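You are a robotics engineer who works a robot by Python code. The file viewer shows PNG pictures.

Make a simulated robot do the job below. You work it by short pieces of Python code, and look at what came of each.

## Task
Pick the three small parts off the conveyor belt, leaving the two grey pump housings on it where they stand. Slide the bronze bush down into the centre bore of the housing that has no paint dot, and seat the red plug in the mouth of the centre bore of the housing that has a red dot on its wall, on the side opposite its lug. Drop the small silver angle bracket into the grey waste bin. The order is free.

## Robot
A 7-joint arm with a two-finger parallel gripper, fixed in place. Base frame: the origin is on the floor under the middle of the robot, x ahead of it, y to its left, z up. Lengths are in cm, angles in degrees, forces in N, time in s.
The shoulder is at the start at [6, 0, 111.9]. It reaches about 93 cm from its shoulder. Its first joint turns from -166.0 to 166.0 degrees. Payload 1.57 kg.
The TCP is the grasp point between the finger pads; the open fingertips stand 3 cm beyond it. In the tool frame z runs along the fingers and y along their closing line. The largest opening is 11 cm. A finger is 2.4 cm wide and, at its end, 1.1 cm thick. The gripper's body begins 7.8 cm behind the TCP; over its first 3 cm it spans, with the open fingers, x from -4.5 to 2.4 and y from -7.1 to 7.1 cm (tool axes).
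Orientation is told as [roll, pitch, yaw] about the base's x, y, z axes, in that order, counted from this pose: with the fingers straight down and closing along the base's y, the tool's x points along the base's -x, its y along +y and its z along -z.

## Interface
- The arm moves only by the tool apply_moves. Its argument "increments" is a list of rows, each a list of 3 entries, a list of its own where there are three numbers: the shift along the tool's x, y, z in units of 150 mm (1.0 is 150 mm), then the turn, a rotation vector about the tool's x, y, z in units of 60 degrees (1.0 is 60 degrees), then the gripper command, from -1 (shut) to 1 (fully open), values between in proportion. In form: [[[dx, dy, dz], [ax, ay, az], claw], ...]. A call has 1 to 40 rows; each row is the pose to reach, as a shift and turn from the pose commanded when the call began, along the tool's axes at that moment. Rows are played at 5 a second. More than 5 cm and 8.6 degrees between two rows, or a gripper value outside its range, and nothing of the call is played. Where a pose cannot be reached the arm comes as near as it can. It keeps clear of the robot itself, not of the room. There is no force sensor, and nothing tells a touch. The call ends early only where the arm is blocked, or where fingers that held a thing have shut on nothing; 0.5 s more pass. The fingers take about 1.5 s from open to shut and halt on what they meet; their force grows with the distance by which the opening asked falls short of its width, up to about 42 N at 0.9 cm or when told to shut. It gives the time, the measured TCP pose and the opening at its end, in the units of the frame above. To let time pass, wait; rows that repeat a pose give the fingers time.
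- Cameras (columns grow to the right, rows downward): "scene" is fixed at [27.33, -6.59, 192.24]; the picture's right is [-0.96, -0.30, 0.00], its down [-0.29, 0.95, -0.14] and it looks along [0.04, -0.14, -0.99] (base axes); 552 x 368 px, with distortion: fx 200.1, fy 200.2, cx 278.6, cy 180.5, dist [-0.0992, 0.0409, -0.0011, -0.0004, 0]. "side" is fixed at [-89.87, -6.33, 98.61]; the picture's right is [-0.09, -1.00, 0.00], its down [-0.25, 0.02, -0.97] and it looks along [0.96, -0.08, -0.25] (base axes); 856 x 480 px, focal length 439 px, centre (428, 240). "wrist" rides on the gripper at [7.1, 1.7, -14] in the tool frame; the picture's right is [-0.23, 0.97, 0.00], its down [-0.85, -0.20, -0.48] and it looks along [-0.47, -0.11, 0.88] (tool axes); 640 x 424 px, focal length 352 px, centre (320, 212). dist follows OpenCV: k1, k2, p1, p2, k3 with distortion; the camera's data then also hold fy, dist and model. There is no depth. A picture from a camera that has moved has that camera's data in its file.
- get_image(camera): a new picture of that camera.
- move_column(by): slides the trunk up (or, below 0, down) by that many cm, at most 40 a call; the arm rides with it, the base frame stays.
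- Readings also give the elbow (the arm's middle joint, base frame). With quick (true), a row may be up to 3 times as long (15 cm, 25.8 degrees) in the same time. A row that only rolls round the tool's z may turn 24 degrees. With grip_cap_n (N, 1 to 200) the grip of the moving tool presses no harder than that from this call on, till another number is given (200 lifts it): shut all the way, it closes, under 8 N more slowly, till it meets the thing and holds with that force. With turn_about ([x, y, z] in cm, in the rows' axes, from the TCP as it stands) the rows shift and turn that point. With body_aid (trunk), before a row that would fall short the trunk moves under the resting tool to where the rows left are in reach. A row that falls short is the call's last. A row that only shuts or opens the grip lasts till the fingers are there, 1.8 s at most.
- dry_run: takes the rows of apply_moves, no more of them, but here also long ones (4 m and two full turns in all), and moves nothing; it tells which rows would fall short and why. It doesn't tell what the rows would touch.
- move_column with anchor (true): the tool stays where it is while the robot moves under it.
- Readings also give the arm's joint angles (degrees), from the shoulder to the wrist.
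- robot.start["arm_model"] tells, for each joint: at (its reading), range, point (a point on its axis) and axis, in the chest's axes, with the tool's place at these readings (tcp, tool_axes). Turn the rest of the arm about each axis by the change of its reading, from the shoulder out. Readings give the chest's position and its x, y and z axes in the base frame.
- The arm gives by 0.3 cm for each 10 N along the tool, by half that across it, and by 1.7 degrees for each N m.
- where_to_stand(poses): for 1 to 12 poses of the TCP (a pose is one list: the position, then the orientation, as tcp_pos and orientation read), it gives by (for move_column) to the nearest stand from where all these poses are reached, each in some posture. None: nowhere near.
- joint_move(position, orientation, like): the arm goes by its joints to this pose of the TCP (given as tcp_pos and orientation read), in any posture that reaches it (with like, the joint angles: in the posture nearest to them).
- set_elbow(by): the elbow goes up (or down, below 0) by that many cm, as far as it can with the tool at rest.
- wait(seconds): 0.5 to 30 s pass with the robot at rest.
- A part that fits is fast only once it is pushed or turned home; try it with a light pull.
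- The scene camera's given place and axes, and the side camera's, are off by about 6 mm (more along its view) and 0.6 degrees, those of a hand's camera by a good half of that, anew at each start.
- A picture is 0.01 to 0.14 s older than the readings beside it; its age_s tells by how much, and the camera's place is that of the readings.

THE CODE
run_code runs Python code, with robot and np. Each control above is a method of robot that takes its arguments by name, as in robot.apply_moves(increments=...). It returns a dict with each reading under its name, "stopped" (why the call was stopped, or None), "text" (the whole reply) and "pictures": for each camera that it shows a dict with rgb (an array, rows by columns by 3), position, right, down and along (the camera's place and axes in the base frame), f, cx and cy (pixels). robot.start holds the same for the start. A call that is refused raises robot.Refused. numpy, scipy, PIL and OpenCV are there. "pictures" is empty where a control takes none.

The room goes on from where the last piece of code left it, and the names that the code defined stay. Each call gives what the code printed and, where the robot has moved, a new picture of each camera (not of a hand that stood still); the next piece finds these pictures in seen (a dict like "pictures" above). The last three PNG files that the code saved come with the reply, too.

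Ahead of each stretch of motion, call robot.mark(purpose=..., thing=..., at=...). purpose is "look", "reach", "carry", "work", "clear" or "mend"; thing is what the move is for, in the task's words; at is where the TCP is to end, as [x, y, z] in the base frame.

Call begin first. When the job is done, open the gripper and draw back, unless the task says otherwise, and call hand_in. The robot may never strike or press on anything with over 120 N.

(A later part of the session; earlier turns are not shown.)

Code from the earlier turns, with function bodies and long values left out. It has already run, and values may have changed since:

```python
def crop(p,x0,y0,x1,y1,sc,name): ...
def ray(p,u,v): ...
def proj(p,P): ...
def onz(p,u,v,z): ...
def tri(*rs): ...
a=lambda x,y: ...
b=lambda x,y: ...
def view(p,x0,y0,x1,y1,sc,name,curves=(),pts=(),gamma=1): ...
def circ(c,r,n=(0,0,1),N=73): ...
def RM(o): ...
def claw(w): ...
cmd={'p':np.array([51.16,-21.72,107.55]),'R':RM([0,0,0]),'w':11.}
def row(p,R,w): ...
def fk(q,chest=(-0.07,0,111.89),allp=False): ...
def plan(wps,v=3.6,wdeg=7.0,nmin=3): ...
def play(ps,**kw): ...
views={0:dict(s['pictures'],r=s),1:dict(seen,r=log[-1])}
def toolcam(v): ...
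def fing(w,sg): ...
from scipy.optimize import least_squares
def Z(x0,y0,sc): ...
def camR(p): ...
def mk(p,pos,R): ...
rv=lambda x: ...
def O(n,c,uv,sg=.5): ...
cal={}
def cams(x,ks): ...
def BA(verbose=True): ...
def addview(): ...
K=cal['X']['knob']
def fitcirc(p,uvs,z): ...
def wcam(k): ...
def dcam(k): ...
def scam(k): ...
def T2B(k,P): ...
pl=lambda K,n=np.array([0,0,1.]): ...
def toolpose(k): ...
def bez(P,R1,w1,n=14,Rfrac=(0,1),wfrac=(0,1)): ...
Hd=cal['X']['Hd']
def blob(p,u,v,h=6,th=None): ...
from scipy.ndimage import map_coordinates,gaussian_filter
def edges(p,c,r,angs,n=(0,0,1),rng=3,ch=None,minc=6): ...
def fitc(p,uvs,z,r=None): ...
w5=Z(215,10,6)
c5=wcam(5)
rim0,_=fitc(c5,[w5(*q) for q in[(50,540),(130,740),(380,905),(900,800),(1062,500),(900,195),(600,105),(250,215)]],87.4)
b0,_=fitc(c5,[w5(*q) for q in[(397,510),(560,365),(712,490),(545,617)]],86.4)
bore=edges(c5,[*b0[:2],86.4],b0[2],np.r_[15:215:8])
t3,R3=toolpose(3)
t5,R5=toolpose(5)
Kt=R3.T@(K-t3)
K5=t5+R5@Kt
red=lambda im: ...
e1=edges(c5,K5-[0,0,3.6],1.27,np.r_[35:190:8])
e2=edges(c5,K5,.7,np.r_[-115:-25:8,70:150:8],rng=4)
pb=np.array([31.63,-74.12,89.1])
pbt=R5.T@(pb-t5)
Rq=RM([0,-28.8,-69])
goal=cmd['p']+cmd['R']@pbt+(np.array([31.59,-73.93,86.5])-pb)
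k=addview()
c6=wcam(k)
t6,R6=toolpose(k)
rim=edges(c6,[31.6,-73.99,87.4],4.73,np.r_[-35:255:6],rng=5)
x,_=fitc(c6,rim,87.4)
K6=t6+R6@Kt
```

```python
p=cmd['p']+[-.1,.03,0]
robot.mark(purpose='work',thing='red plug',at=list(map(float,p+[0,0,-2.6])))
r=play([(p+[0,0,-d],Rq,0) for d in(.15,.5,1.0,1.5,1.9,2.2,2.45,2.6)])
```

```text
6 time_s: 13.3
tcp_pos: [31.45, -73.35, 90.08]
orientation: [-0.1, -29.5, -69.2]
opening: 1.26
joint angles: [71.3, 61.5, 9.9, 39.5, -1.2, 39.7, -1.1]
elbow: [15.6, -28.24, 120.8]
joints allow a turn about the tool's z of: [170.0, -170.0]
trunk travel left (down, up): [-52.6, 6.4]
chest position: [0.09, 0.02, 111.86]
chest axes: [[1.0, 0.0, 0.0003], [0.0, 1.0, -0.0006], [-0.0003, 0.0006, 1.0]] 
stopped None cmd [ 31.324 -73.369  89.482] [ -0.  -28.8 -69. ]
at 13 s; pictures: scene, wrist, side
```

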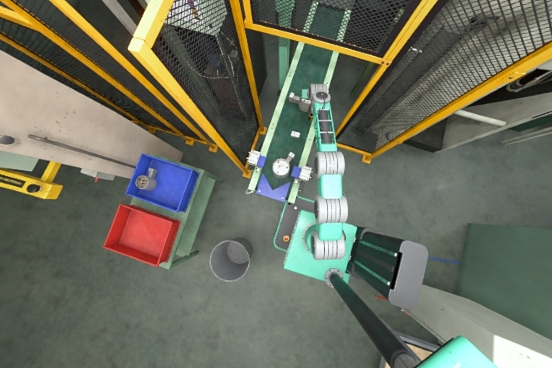

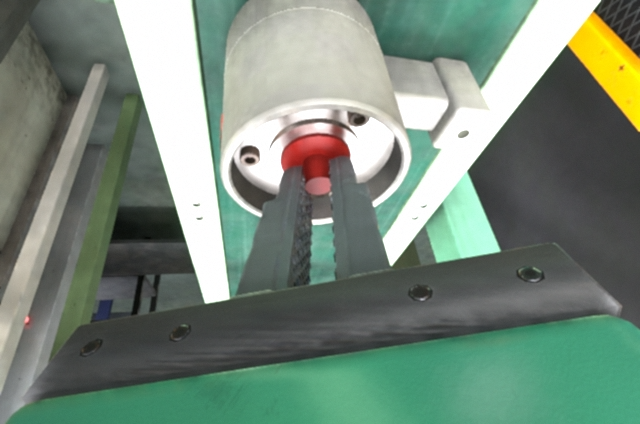

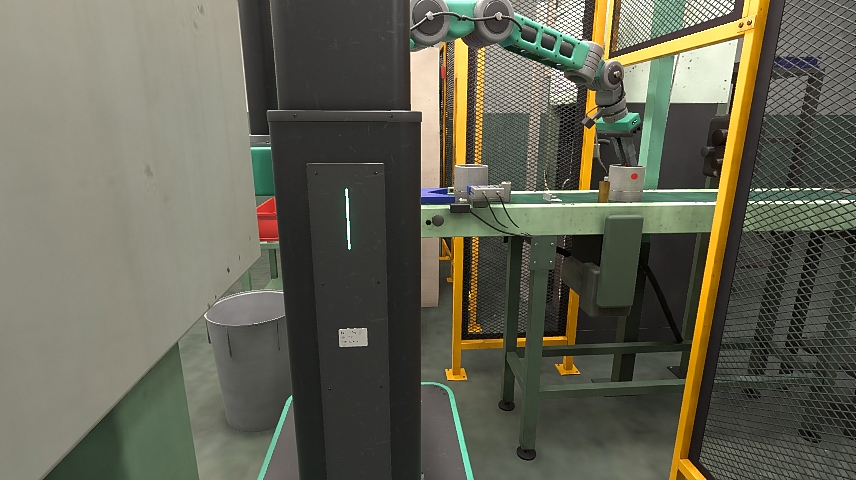

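```python
def chk():
    k=addview();c6=wcam(k);t6,R6=toolpose(k)
    rim=edges(c6,[31.58,-73.95,87.4],4.73,np.r_[-20:240:6],rng=6);x,_=fitc(c6,rim,87.4);print('rim',x,_)
    print('plug bottom',t6+R6@pbt);K6=t6+R6@Kt
    view(c6,205,70,425,270,5,'a.png',[circ([*x[:2],86.15],1.87),circ([*x[:2],86.15+1.8],.7)],rim)
    view(dcam(k),595,130,665,205,14,'c.png',pl(K6)+[circ([*x[:2],87.4],x[2])])
chk()
```

```text
7 [ 31.493 -73.252  89.98 ] [ 31.49  -73.285  89.889] [31.45, -73.35, 90.08] [ 31.324 -73.369  89.482] [ -0.065 -29.47  -69.206]
rim [ 31.653 -73.989   4.712] 0.166
plug bottom [ 31.743 -73.977  84.46 ]
at 13 s; pictures: a.png, c.png
```

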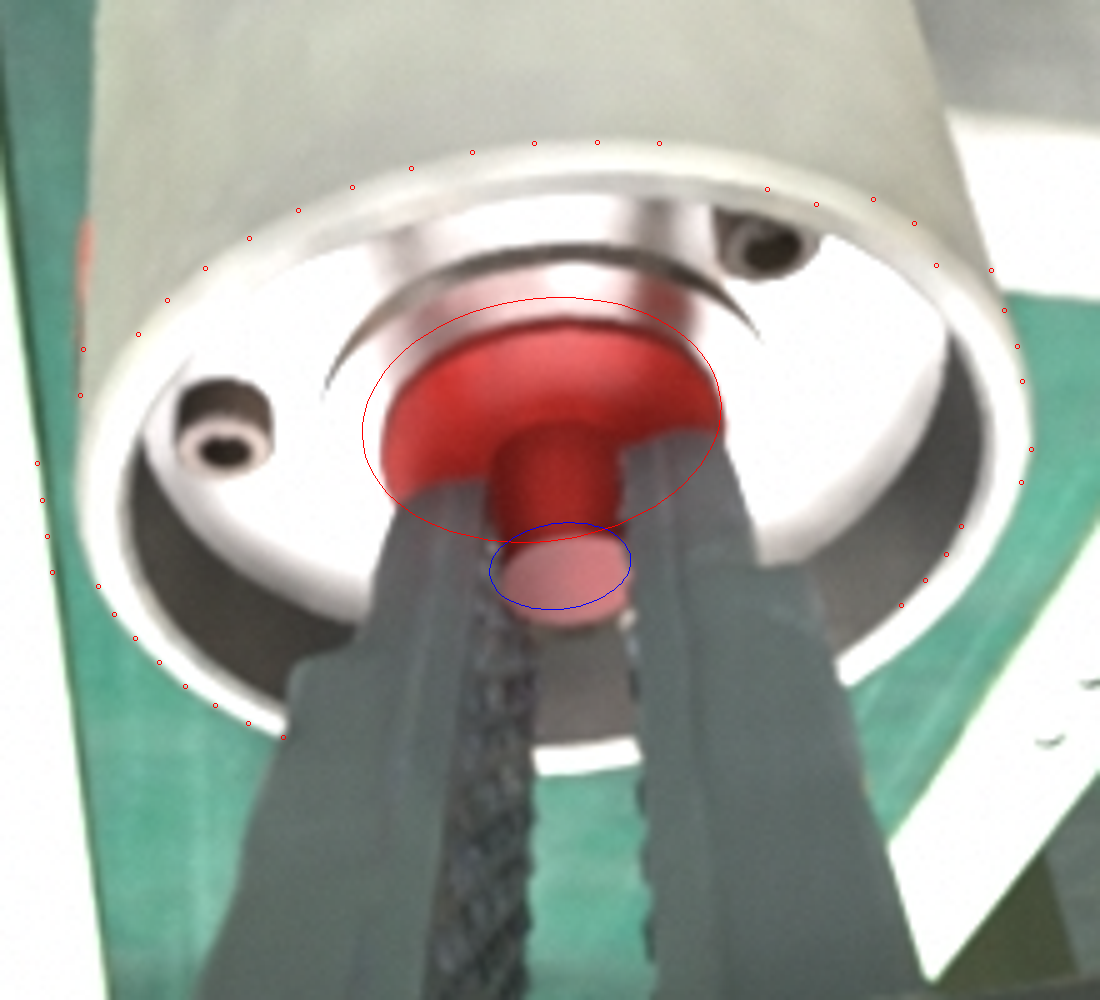

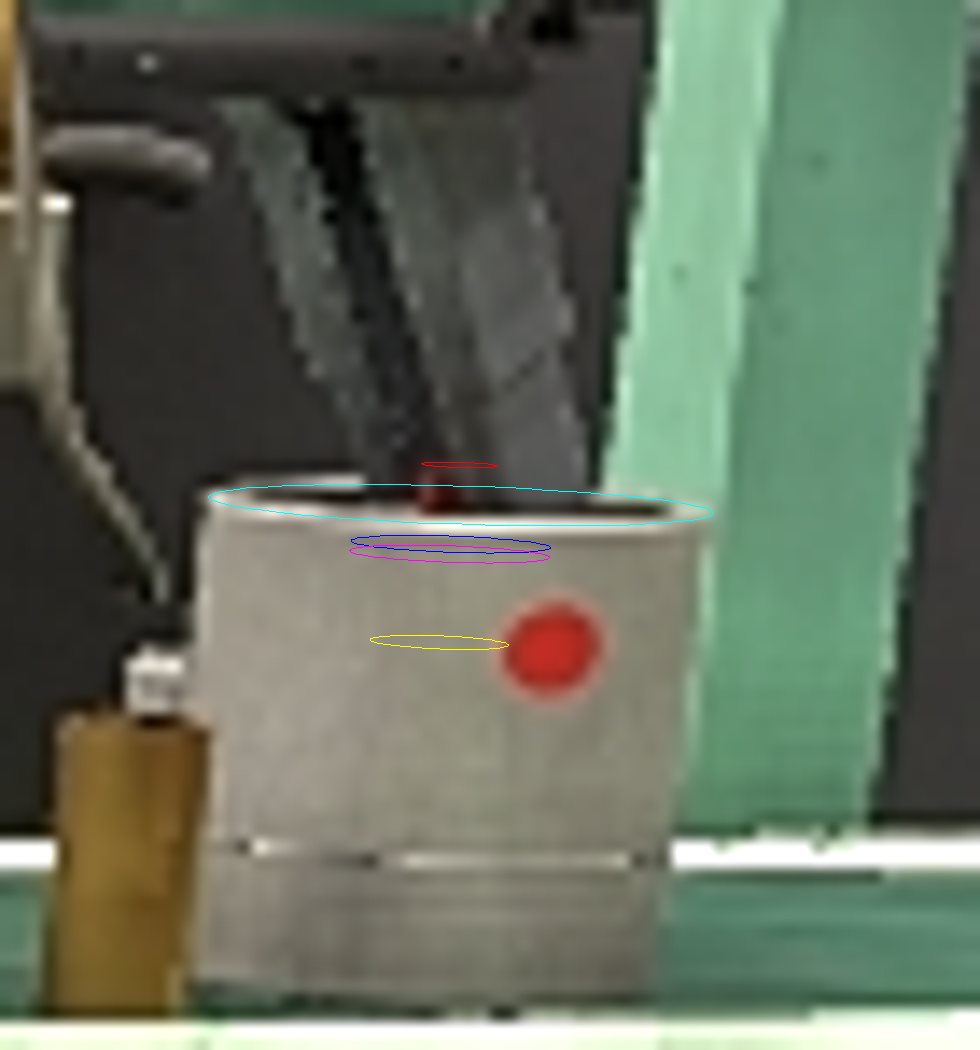

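```python
c7=wcam(7);t7,R7=toolpose(7)
view(c7,262,105,367,200,11,'a.png')
# screw heads and lug hole: exact camera shift between the three views
F={5:[w5(209,515),w5(781,268),(443.4,83.7)],6:[Z(205,40,5)(215,454),Z(205,40,5)(732,254),blob(views[6]['wrist'],452,113,7)],7:[Z(205,70,5)(226,450),Z(205,70,5)(773,245),blob(views[7]['wrist'],463,134,8)]}
for j in range(3): print(tri(*[ray(wcam(k),*F[k][j]) for k in F]))
for k in (5,6,7):
    c=wcam(k)
    e=edges(c,[31.6,-73.97,86.15],2.3,np.r_[70:155:6],rng=2.5)
    print(k,'boss',fitc(c,e,86.15,2.3), [onz(c,*F[k][j],86.5) for j in(0,1)])
view(wcam(3),275,110,355,200,11,'b.png',gamma=.6)
view(dcam(5),615,140,645,168,30,'c.png',gamma=.7)
```

```text
(array([ 28.311, -73.993,  86.519]), [0.04, 0.09, 0.11])
(array([ 33.121, -70.819,  86.759]), [0.05, 0.04, 0.08])
(array([ 41.38 , -74.355,  83.633]), [0.04, 0.08, 0.06])
5 boss (array([ 31.558, -73.949,  -0.   ]), 0.018) [array([ 28.287, -74.05 ,  86.5  ]), array([ 33.16 , -71.021,  86.5  ])]
6 boss (array([ 31.511, -73.917,   0.734]), 0.025) [array([ 28.232, -73.946,  86.5  ]), array([ 33.171, -70.999,  86.5  ])]
7 boss (array([ 31.532, -73.965,   0.   ]), 0.038) [array([ 28.415, -74.04 ,  86.5  ]), array([ 33.302, -71.027,  86.5  ])]
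at 13 s; pictures: a.png, b.png, c.png
```

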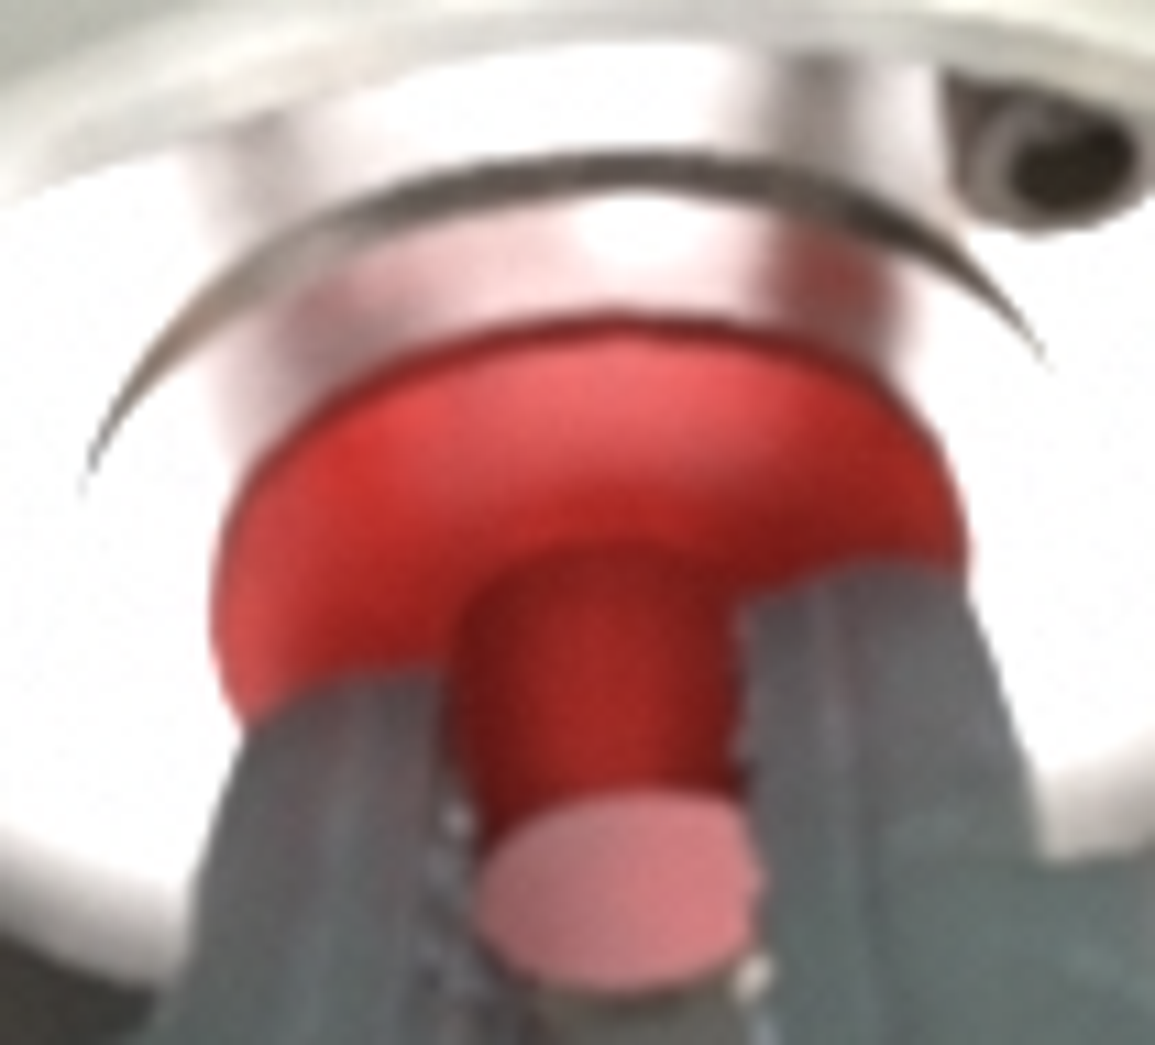

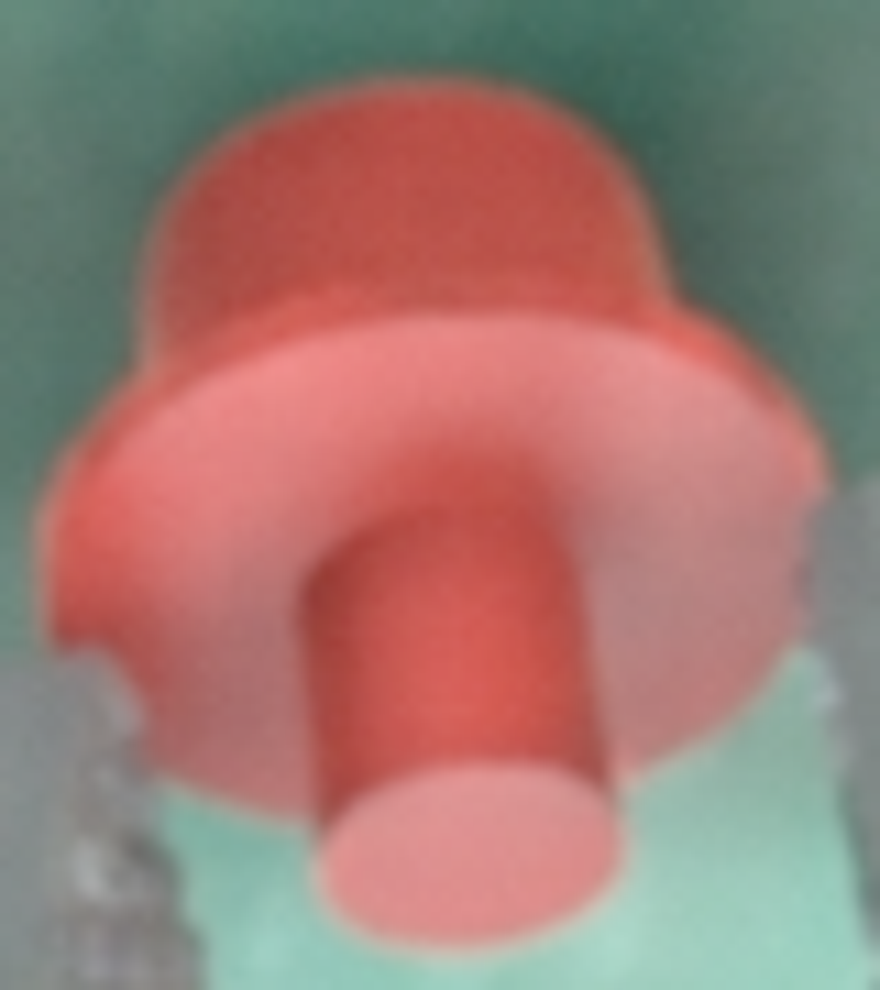

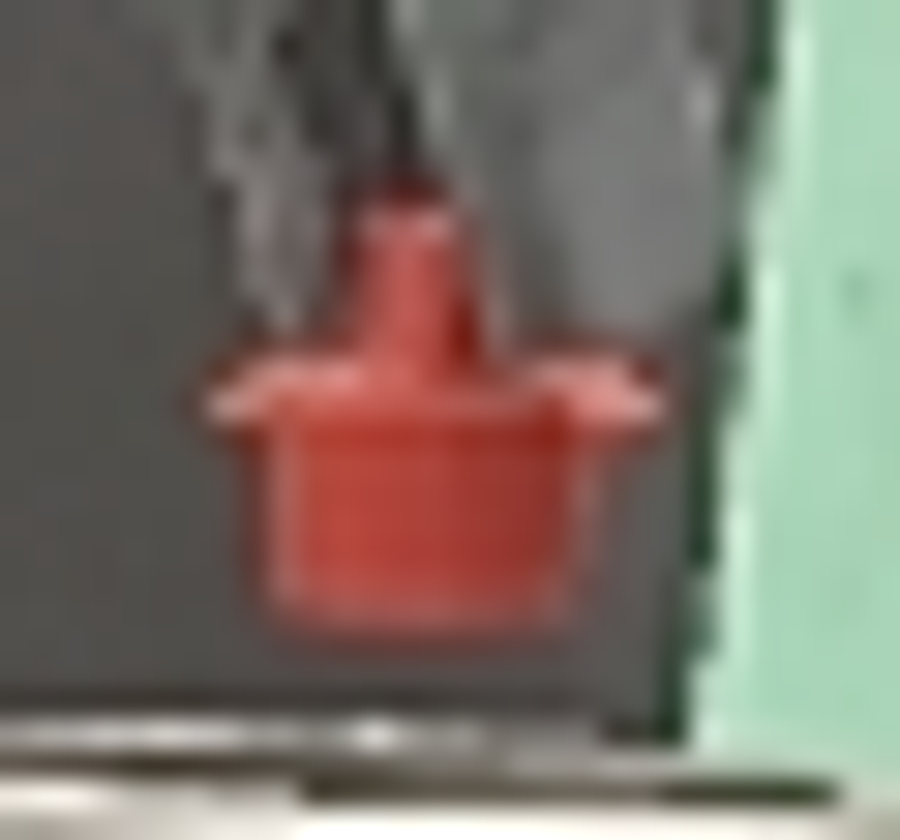

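```python
p=cmd['p']+[-.08,.12,0]
r=play([(p+[0,0,-d],Rq,0) for d in(.2,.4,.55)])
k=addview();c=wcam(k);view(c,262,105,367,200,11,'a.png') if False else None
del views[k]
```

```text
7 time_s: 14.1
tcp_pos: [31.43, -73.34, 90.07]
orientation: [0.0, -29.8, -69.2]
opening: 1.26
joint angles: [71.3, 61.3, 10.2, 39.7, -1.3, 39.2, -1.0]
elbow: [15.59, -28.18, 120.69]
joints allow a turn about the tool's z of: [170.0, -170.0]
trunk travel left (down, up): [-52.6, 6.4]
chest position: [0.07, 0.06, 111.86]
chest axes: [[1.0, 0.0, 0.0005], [0.0, 1.0, -0.0011], [-0.0005, 0.0011, 1.0]] 
stopped None cmd [ 31.244 -73.249  88.932] [ -0.  -28.8 -69. ]
8 [ 31.508 -73.21   89.89 ] [ 31.515 -73.227  89.763] [31.43, -73.34, 90.07] [ 31.244 -73.249  88.932] [ -0.015 -29.59  -69.221]
at 14 s; pictures: scene, wrist, side
```

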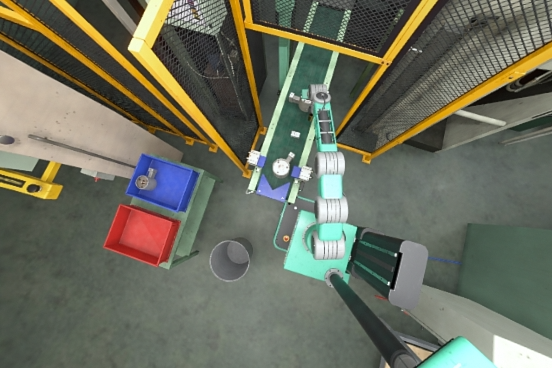

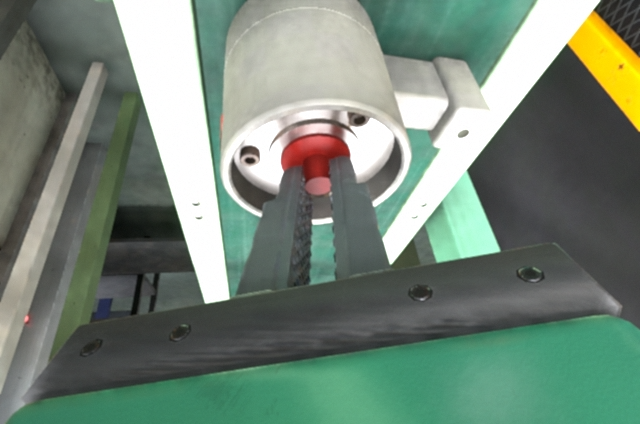

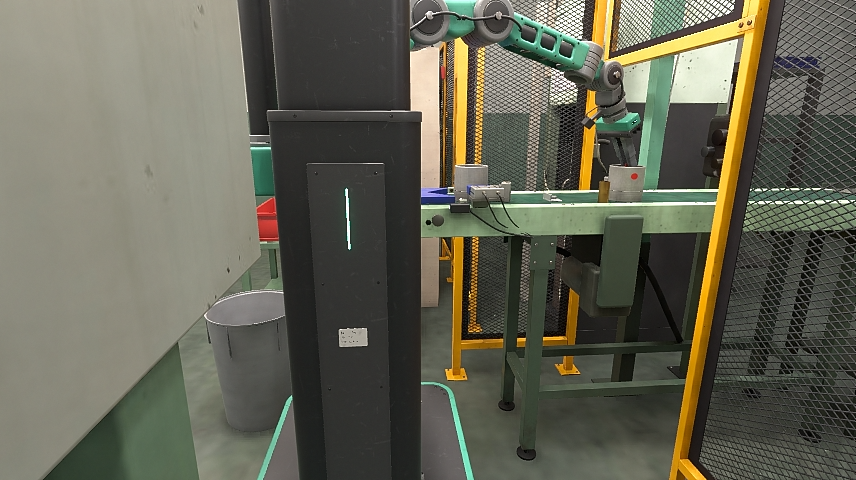

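```python
k=addview();view(wcam(k),262,105,367,200,11,'a.png');view(dcam(k),595,130,665,205,14,'c.png',[circ([31.6,-73.97,87.4],4.73)])
```

```text
8 [ 31.518 -73.203  89.885] [ 31.515 -73.227  89.763] [31.43, -73.34, 90.07] [ 31.244 -73.249  88.932] [ -0.008 -29.696 -69.173]
at 14 s; pictures: a.png, c.png
```

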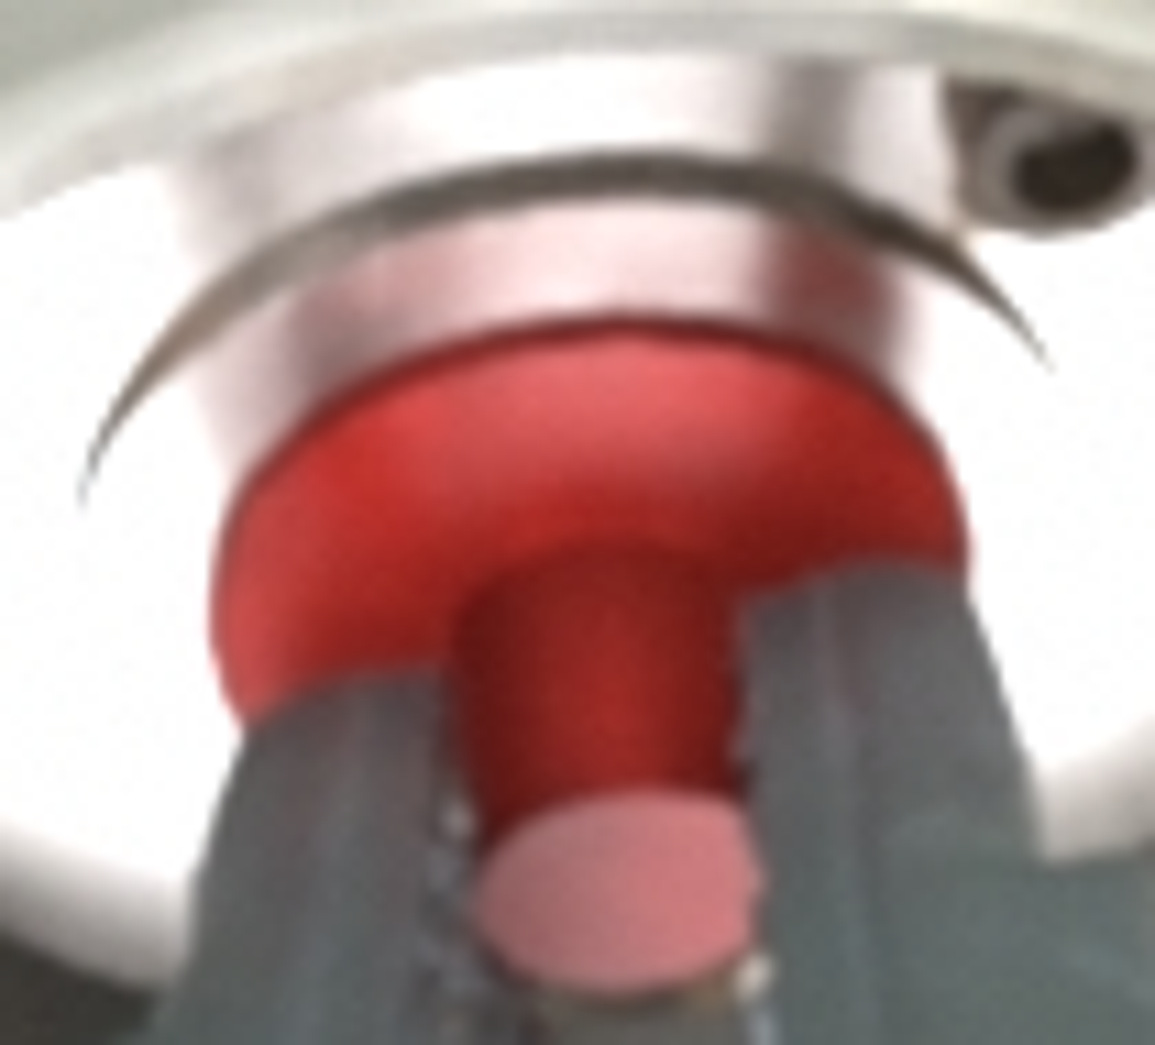

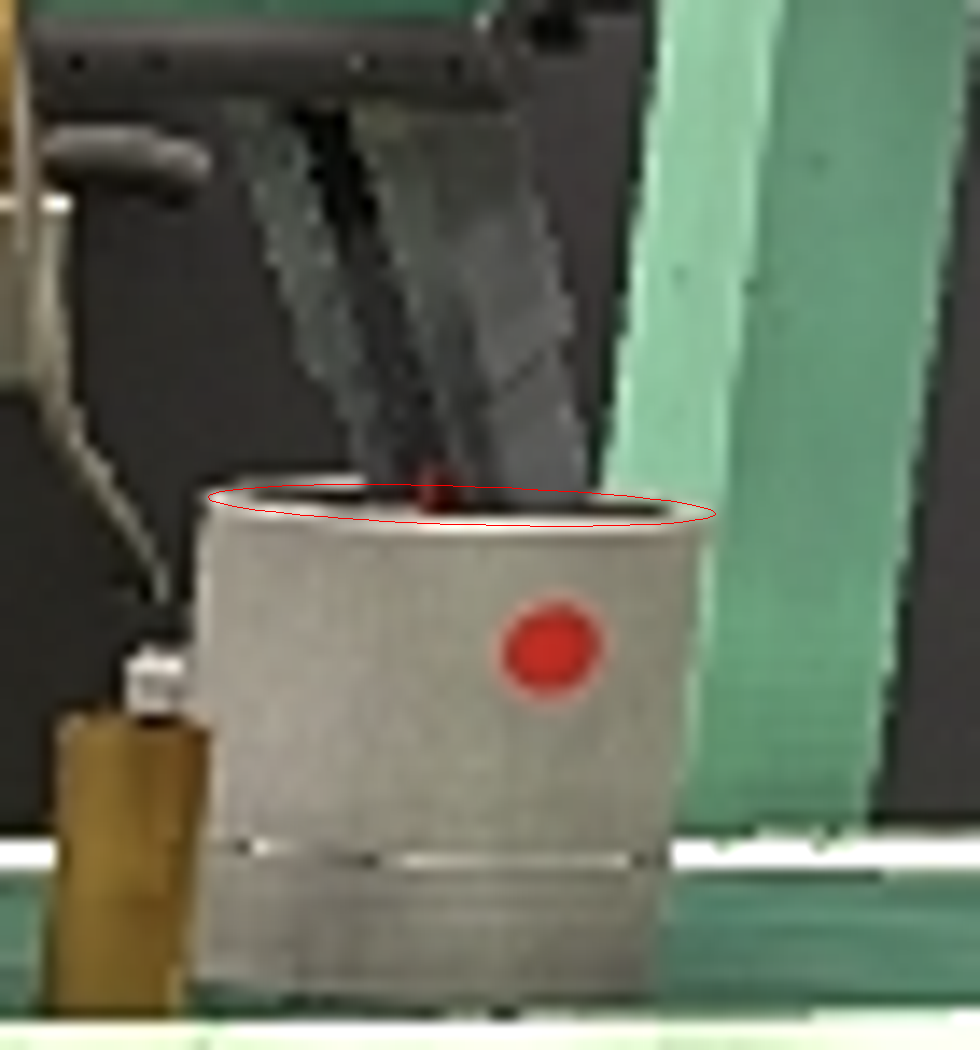

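```python
r=play([(np.array([31.36,-73.33,z]),Rq,0) for z in(89.4,89.9,90.25,90.42)])
```

```text
8 time_s: 15.4
tcp_pos: [31.24, -72.97, 90.36]
orientation: [-0.3, -29.0, -69.2]
opening: 1.26
joint angles: [71.2, 60.8, 9.9, 39.9, -1.1, 40.5, -1.1]
elbow: [15.42, -28.13, 121.24]
joints allow a turn about the tool's z of: [170.0, -170.0]
trunk travel left (down, up): [-52.6, 6.4]
chest position: [0.11, 0.01, 111.83]
chest axes: [[1.0, 0.0, 0.0], [0.0, 1.0, 0.0001], [0.0, -0.0001, 1.0]] 
stopped None cmd [ 31.36 -73.33  90.42] [ -0.  -28.8 -69. ]
at 15 s; pictures: scene, wrist, side
```

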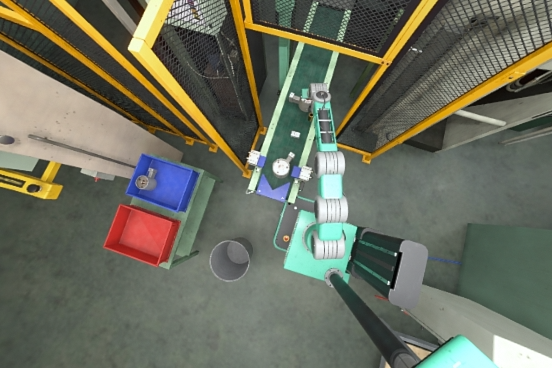

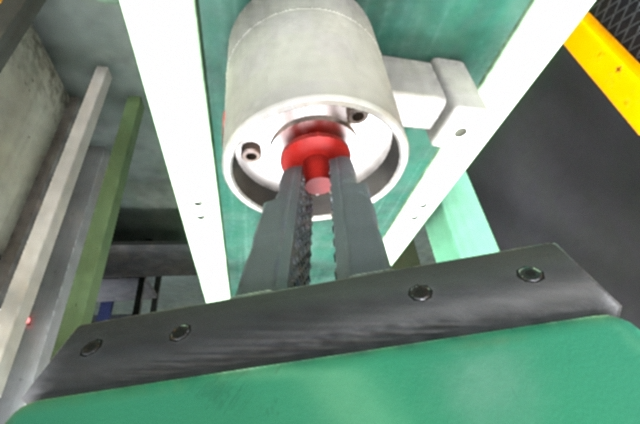

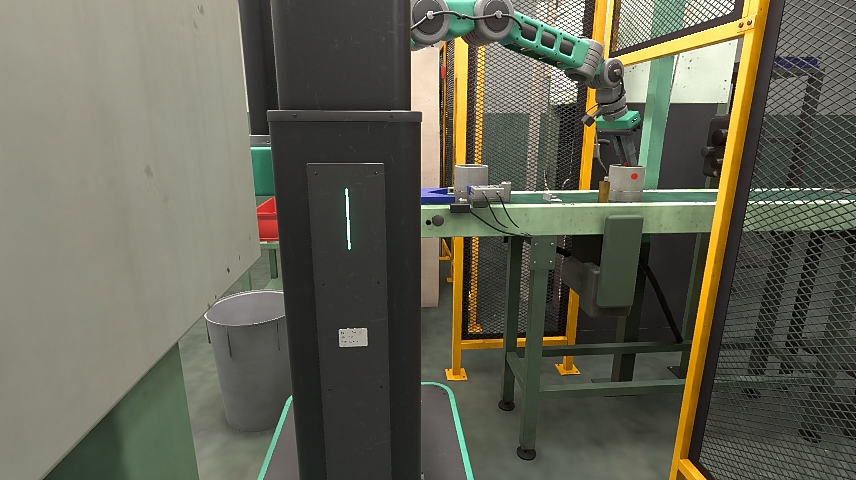

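```python
k=addview();view(wcam(k),262,105,367,200,11,'a.png');view(dcam(k),595,130,665,205,14,'c.png',[circ([31.6,-73.97,87.4],4.73)])
```

```text
9 [ 31.486 -72.976  90.37 ] [ 31.511 -73.034  90.307] [31.24, -72.97, 90.36] [ 31.36 -73.33  90.42] [ -0.14  -28.937 -69.206]
at 15 s; pictures: a.png, c.png
```

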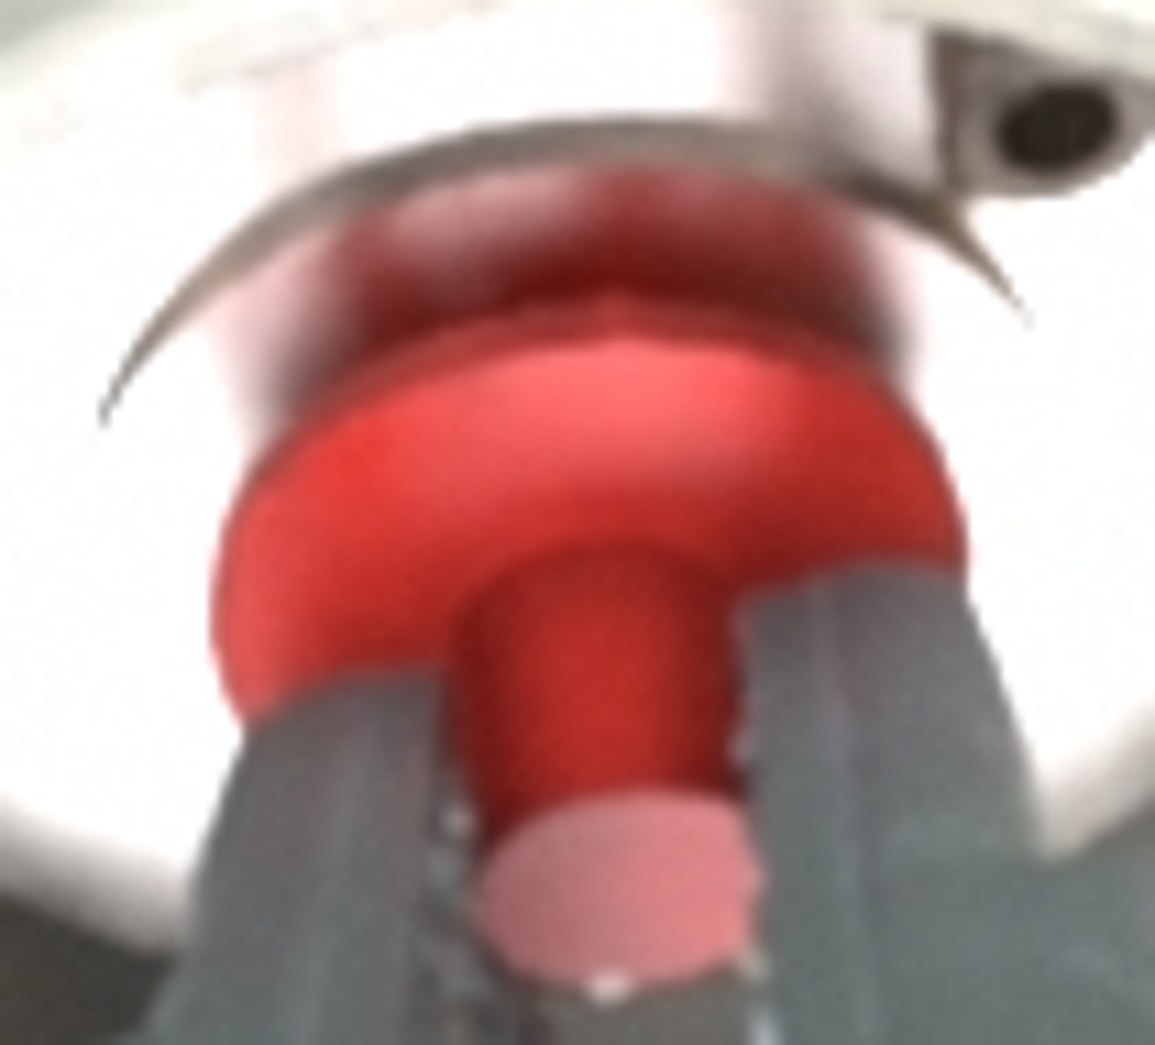

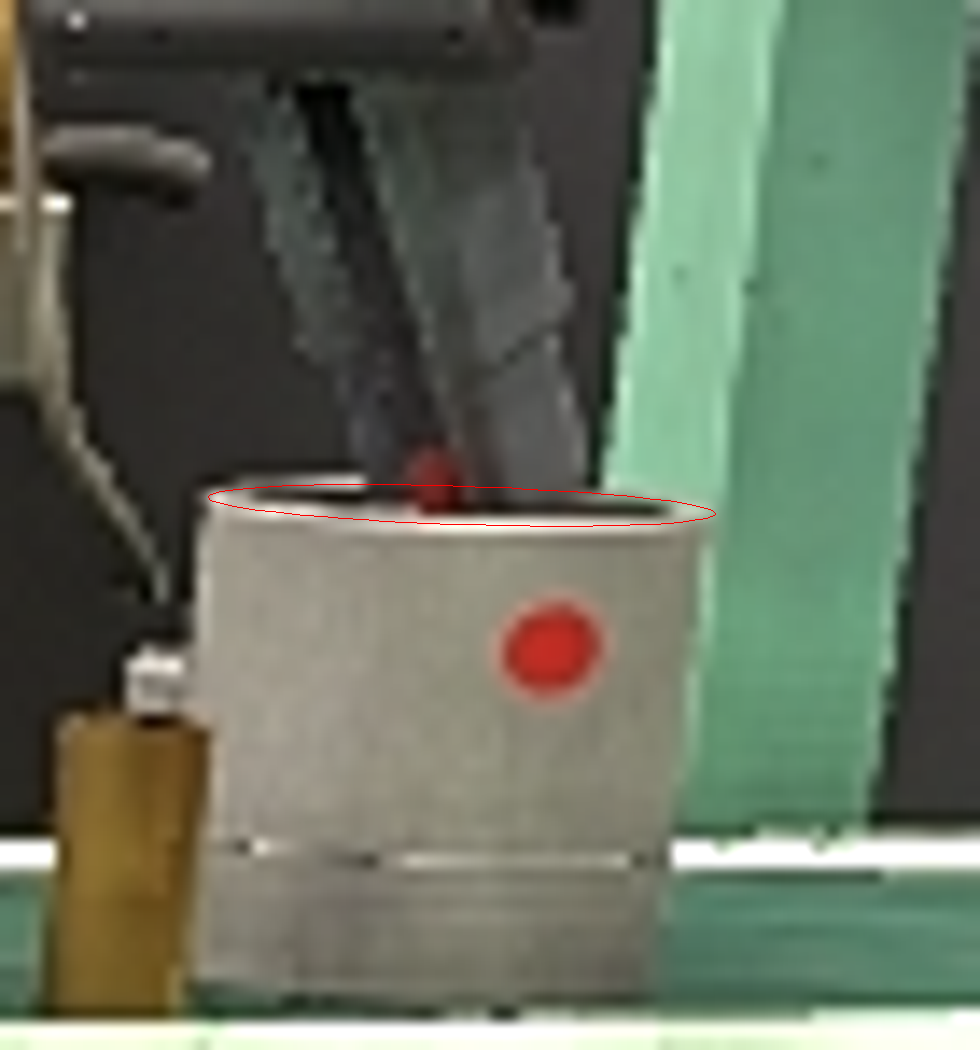

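```python
z11=Z(262,105,11)
c8=wcam(8);t8,R8=toolpose(8);K8=t8+R8@Kt;zf=K8[2]-1.6;print('flange top z',zf)
fl8=[z11(*q) for q in[(212,620),(240,505),(320,420),(430,365),(620,333),(760,342),(870,390),(940,470),(968,550),(228,700)]]
print('flange',fitc(c8,fl8,zf))
print('knob',fitc(c8,[z11(*q) for q in[(476,905),(530,825),(640,788),(740,825),(700,975),(610,993),(520,970)]],K8[2]))
bo8=[z11(*q) for q in[(85,490),(150,398),(260,305),(400,235),(520,203),(650,194),(800,210),(920,255),(1000,320),(1048,368)]]
print('boss8',fitc(c8,bo8,zf-.1))
bo5=[w5(*q) for q in[(328,414),(400,338),(480,303),(570,290),(660,305),(730,342),(772,388)]]
x,_=fitc(c5,bore,zf-.1);print('bore5',x,'boss5',fitc(c5,bo5,zf-.1),[round(np.linalg.norm(onz(c5,*q,zf-.1)[:2]-x[:2]),2) for q in bo5])
# screws relative to the bore centre, then the bore centre in each view
F[8]=[F[7][0]+np.array([0,.3]),z11(1075,165)];F[9]=[blob(views[9]['wrist'],251,156,4),z11(1057,126)];F[8][0]=blob(views[8]['wrist'],250,160,4)
zs=zf+.3
rel=[onz(c5,*F[5][j],zs)[:2]-x[:2] for j in(0,1)];print(rel,np.linalg.norm(rel,axis=1))
ft=R8.T@(np.r_[fitc(c8,fl8,zf)[0][:2],zf]-t8)
for k in(5,6,7,8,9):
    ce=np.mean([onz(wcam(k),*F[k][j],zs)[:2]-rel[j] for j in(0,1)],0);f_=T2B(k,ft);print(k,'flange-bore',f_[:2]-ce,round(f_[2],2),'bottom-bore',T2B(k,pbt)[:2]-ce,views[k]['r']['cmd']['p'])
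# plug body width just under the flange
c3=wcam(3);z3=Z(275,110,11)
for q in[(138,370),(672,295),(143,290),(655,225)]:
    o,d=ray(c3,*z3(*q));n_=np.cross(d,[0,0,1]);n_/=np.linalg.norm(n_);print(round((K-o)@n_,2),end=' ')
```

```text
flange top z 86.50309043324167
flange (array([ 31.715, -73.749,   1.765]), 0.015)
knob (array([ 31.767, -73.857,   0.721]), 0.033)
boss8 (array([ 31.707, -73.661,   2.34 ]), 0.017)
bore5 [ 31.55  -73.757   1.503] boss5 (array([ 31.565, -73.875,   2.417]), 0.005) [np.float64(2.36), np.float64(2.33), np.float64(2.29), np.float64(2.3), np.float64(2.31), np.float64(2.33), np.float64(2.35)]
[array([-3.264, -0.042]), array([1.52 , 2.931])] [3.264 3.302]
5 flange-bore [ 0.015 -0.151] 91.23 bottom-bore [ 0.08  -0.363] [ 31.423 -73.481  94.666]
6 flange-bore [ 0.1   -0.088] 88.57 bottom-bore [ 0.149 -0.259] [ 31.424 -73.399  92.082]
7 flange-bore [ 0.013 -0.115] 86.6 bottom-bore [ 0.074 -0.305] [ 31.324 -73.369  89.482]
8 flange-bore [ 0.04  -0.161] 86.5 bottom-bore [ 0.106 -0.358] [ 31.244 -73.249  88.932]
9 flange-bore [-0.029  0.091] 86.98 bottom-bore [ 0.022 -0.081] [ 31.36 -73.33  90.42]
-1.33 1.29 -1.27 1.27
at 15 s; pictures: none, as the robot has not moved
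```

```python
robot.mark(purpose='work',thing='red plug',at=[31.33,-73.28,90.0])
r=play([(np.array([31.34,y,z]),Rq,0) for y,z in[(-73.35,91.1),(-73.35,91.9),(-73.32,92.3),(-73.3,92.1),(-73.3,91.5),(-73.3,90.8),(-73.3,90.2),(-73.28,89.7),(-73.25,89.25),(-73.22,88.9)]])
```

```text
9 time_s: 17.5
tcp_pos: [31.6, -73.24, 90.03]
orientation: [-0.1, -29.6, -69.2]
opening: 1.26
joint angles: [71.3, 61.3, 10.2, 39.7, -1.2, 39.2, -1.0]
elbow: [15.72, -28.11, 120.99]
joints allow a turn about the tool's z of: [170.0, -170.0]
trunk travel left (down, up): [-52.6, 6.4]
chest position: [-0.12, 0.2, 112.04]
chest axes: [[1.0, 0.0, 0.0005], [0.0, 1.0, -0.0012], [-0.0005, 0.0012, 1.0]] 
stopped None cmd [ 31.34 -73.22  88.9 ] [ -0.  -28.8 -69. ]
at 18 s; pictures: scene, wrist, side
```

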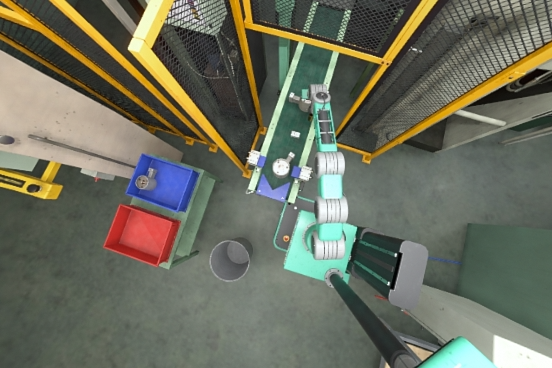

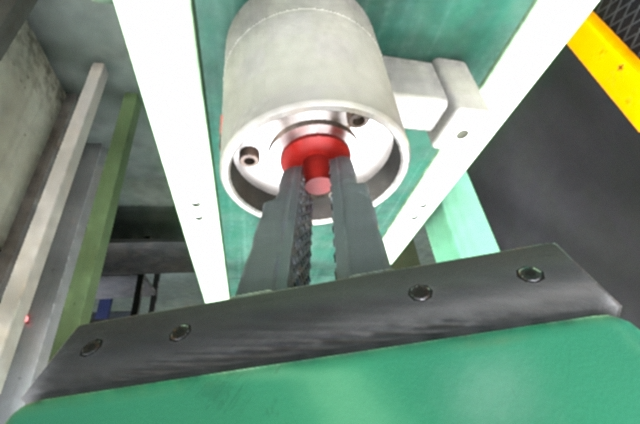

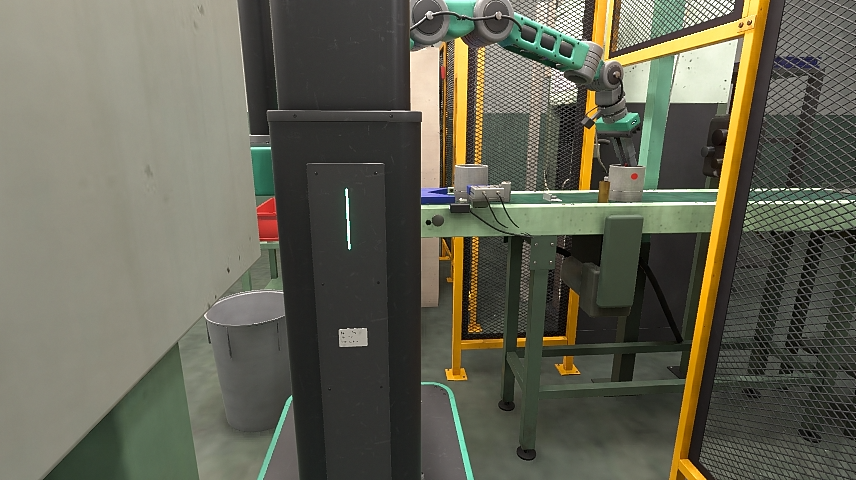

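```python
def seat():
    k=addview();view(wcam(k),262,105,367,200,11,'a.png')
    F[k]=[blob(views[k]['wrist'],250,159,5),blob(views[k]['wrist'],359,119,4)]
    ce=np.mean([onz(wcam(k),*F[k][j],zs)[:2]-rel[j] for j in(0,1)],0);f_=T2B(k,ft);print(F[k],'flange-bore',f_[:2]-ce,round(f_[2],2))
seat()
```

```text
10 [ 31.418 -73.083  90.   ] [ 31.282 -73.103  89.943] [31.6, -73.24, 90.03] [ 31.34 -73.22  88.9 ] [ -0.026 -29.647 -69.171]
[(np.float64(249.17498532002352), np.float64(160.87257780387552)), (np.float64(361.06250000000006), np.float64(119.6125))] flange-bore [-0.029 -0.019] 86.62
at 18 s; pictures: a.png
```

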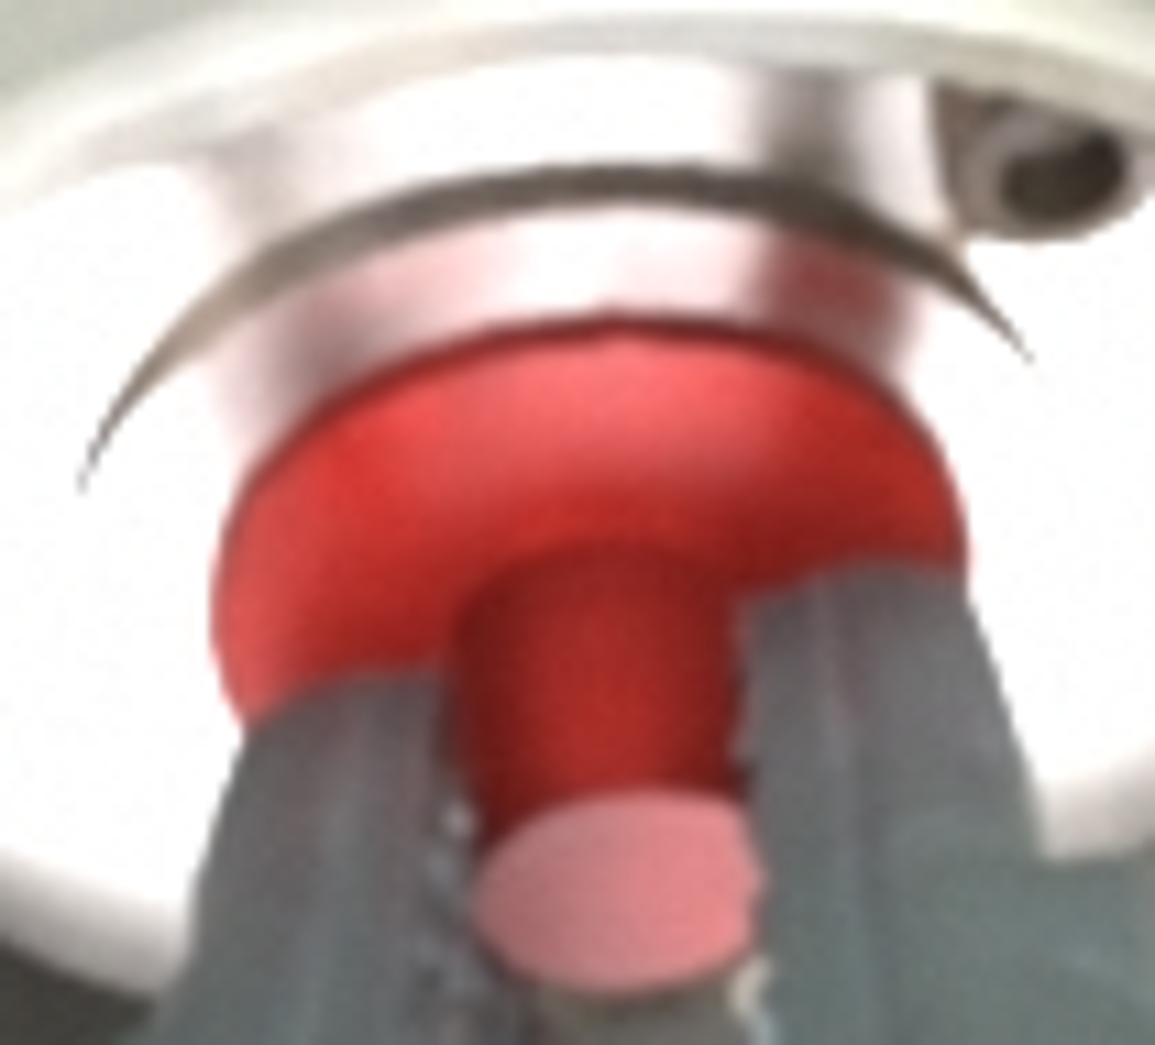

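```python
Rb=RM([0,-15,-60]);B=np.array([26.74,-65.17,83.74])
pg=B-[0,0,.9]-Rb@[0,0,2.0]+np.array([-.02,-.15,-.1])
Hp=cal['X']['Hp']
print(pg,robot.dry_run(increments=[row(q,Rb,0) for q in(pg+[0,0,8],pg,pg+[0,0,13],np.r_[pg[:2]+Hp[:2]-B[:2],97],np.r_[pg[:2]+Hp[:2]-B[:2],89])])['text'])
robot.mark(purpose='clear',thing='red plug',at=[31.0,-72.4,93.3])
p=np.array([31.34,-73.3,90.1])
r=play([(p-[0,0,.6],Rq,0),(p,Rq,0),(p,Rq,2.6)])
```

```text
[ 26.461 -64.872  84.672] every row is in reach
10 time_s: 18.6
tcp_pos: [31.38, -73.29, 90.25]
orientation: [0.0, -28.8, -69.1]
opening: 2.56
joint angles: [71.4, 61.9, 9.4, 38.9, -1.4, 41.0, -1.0]
elbow: [15.63, -28.13, 120.87]
joints allow a turn about the tool's z of: [170.0, -170.0]
trunk travel left (down, up): [-52.6, 6.4]
chest position: [-0.0, 0.03, 111.95]
chest axes: [[1.0, -0.0001, 0.0], [0.0001, 1.0, 0.0001], [0.0, -0.0001, 1.0]] 
stopped None cmd [ 31.34 -73.3   90.1 ] [ -0.  -28.8 -69. ]
at 19 s; pictures: scene, wrist, side
```

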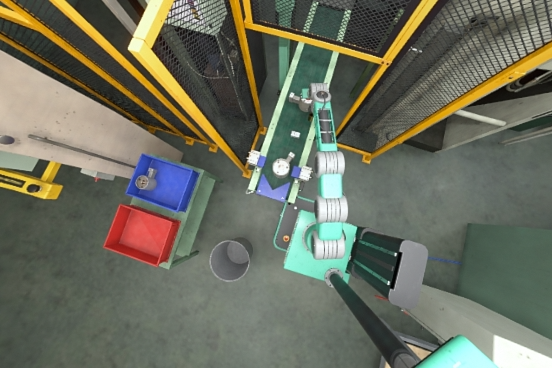

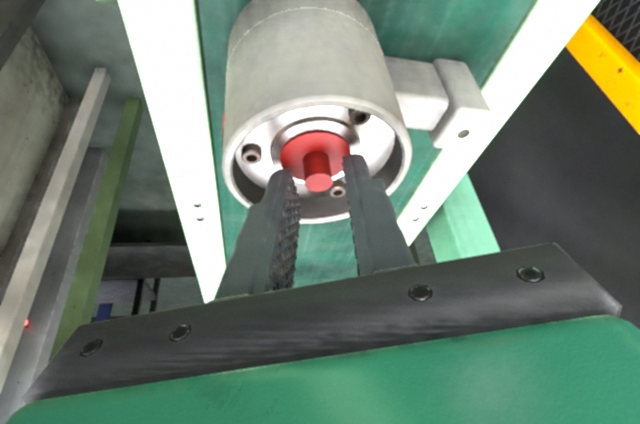

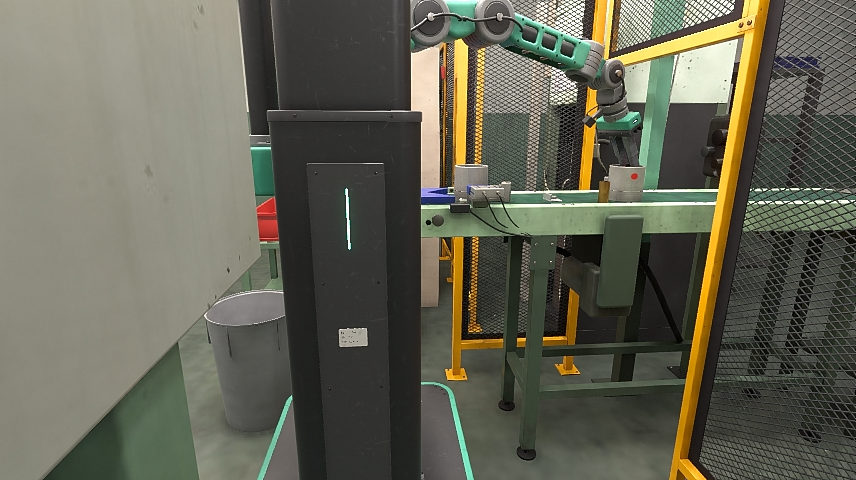

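```python
addview()
p0=cmd['p'].copy()
ps=plan(bez([p0+[0,0.3,7],pg+[0,0,11.5],pg+[0,0,8],pg],Rb,4.8,n=24,Rfrac=(.25,.8),wfrac=(.1,.5)),v=2.2,wdeg=5)
def fpts(p,R,w):
    return np.array([[x,sg*(w/2+t),z] for x in(-1.2,0,1.2) for sg in(-1,1) for t in(0,1.1) for z in(3,1.5,0,-2)])@R.T+p
def dcyl(P,c,r,top):
    dr=np.linalg.norm(P[:,:2]-np.array(c[:2]),axis=1)-r;dz=P[:,2]-top
    return np.where((dr<0)&(dz<0),np.maximum(dr,dz),np.hypot(np.clip(dr,0,None),np.clip(dz,0,None))).min()
ok=True
for q in ps:
    P=fpts(*q);wr=q[0]-24.3*q[1][:,2]-[6,0,111.9]
    v=[dcyl(P,Hd,4.8,87.6),dcyl(P,Hd,.7,88.2),dcyl(P,B,1.38,83.75),np.linalg.norm(wr)];print(q[0],round(q[2],1),np.round(v,1))
print(robot.dry_run(increments=[row(*q) for q in ps])['text'])
assert all(dcyl(fpts(*q),Hd,4.8,87.6)>1 for q in ps[1:]) and all(dcyl(fpts(*q),B,1.38,83.75)>.7 for q in ps)
robot.mark(purpose='reach',thing='bronze bush',at=list(map(float,pg)))
r=play(ps)
```

```text
11 [ 31.379 -73.21   90.257] [ 31.332 -73.237  90.228] [31.38, -73.29, 90.25] [ 31.34 -73.3   90.1 ] [ -0.008 -28.812 -69.129]
[ 31.31  -73.221  90.773] 2.6 [-0.   0.6  9.  65.8]
[ 31.163 -72.919  92.082] 2.6 [ 1.3  1.   9.4 65.5]
[ 30.591 -71.888  93.716] 3.0 [ 2.9  2.8  9.5 64.4]
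[ 29.712 -70.362  94.699] 3.7 [ 3.9  4.5  9.2 63.1]
[ 28.692 -68.625  94.847] 4.3 [ 4.2  5.5  8.5 62.3]
[ 27.732 -67.003  94.132] 4.8 [ 4.3  6.4  7.4 61.8]
[ 27.038 -65.837  92.641] 4.8 [ 3.7  7.1  5.7 61.6]
[ 26.671 -65.222  90.747] 4.8 [ 3.6  7.7  3.9 62. ]
[ 26.516 -64.964  88.738] 4.8 [ 3.9  8.   2.1 62. ]
[ 26.468 -64.884  86.706] 4.8 [ 4.   8.1  1.  61.9]
[ 26.462 -64.873  85.35 ] 4.8 [ 4.   8.1  0.9 62. ]
[ 26.461 -64.872  84.672] 4.8 [ 4.   8.1  0.9 62. ]
every row is in reach
11 time_s: 21.4
tcp_pos: [26.49, -64.72, 84.66]
orientation: [-0.2, -15.0, -60.0]
opening: 4.77
joint angles: [74.2, 51.0, 16.9, 53.4, -4.8, 43.8, -10.4]
elbow: [13.3, -27.12, 124.37]
joints allow a turn about the tool's z of: [180.0, -160.0]
trunk travel left (down, up): [-52.6, 6.4]
chest position: [-0.0, 0.03, 111.95]
chest axes: [[1.0, 0.0, 0.0], [0.0, 1.0, 0.0002], [0.0, -0.0002, 1.0]] 
stopped None cmd [ 26.461 -64.872  84.672] [  0. -15. -60.]
at 21 s; pictures: scene, wrist, side
```

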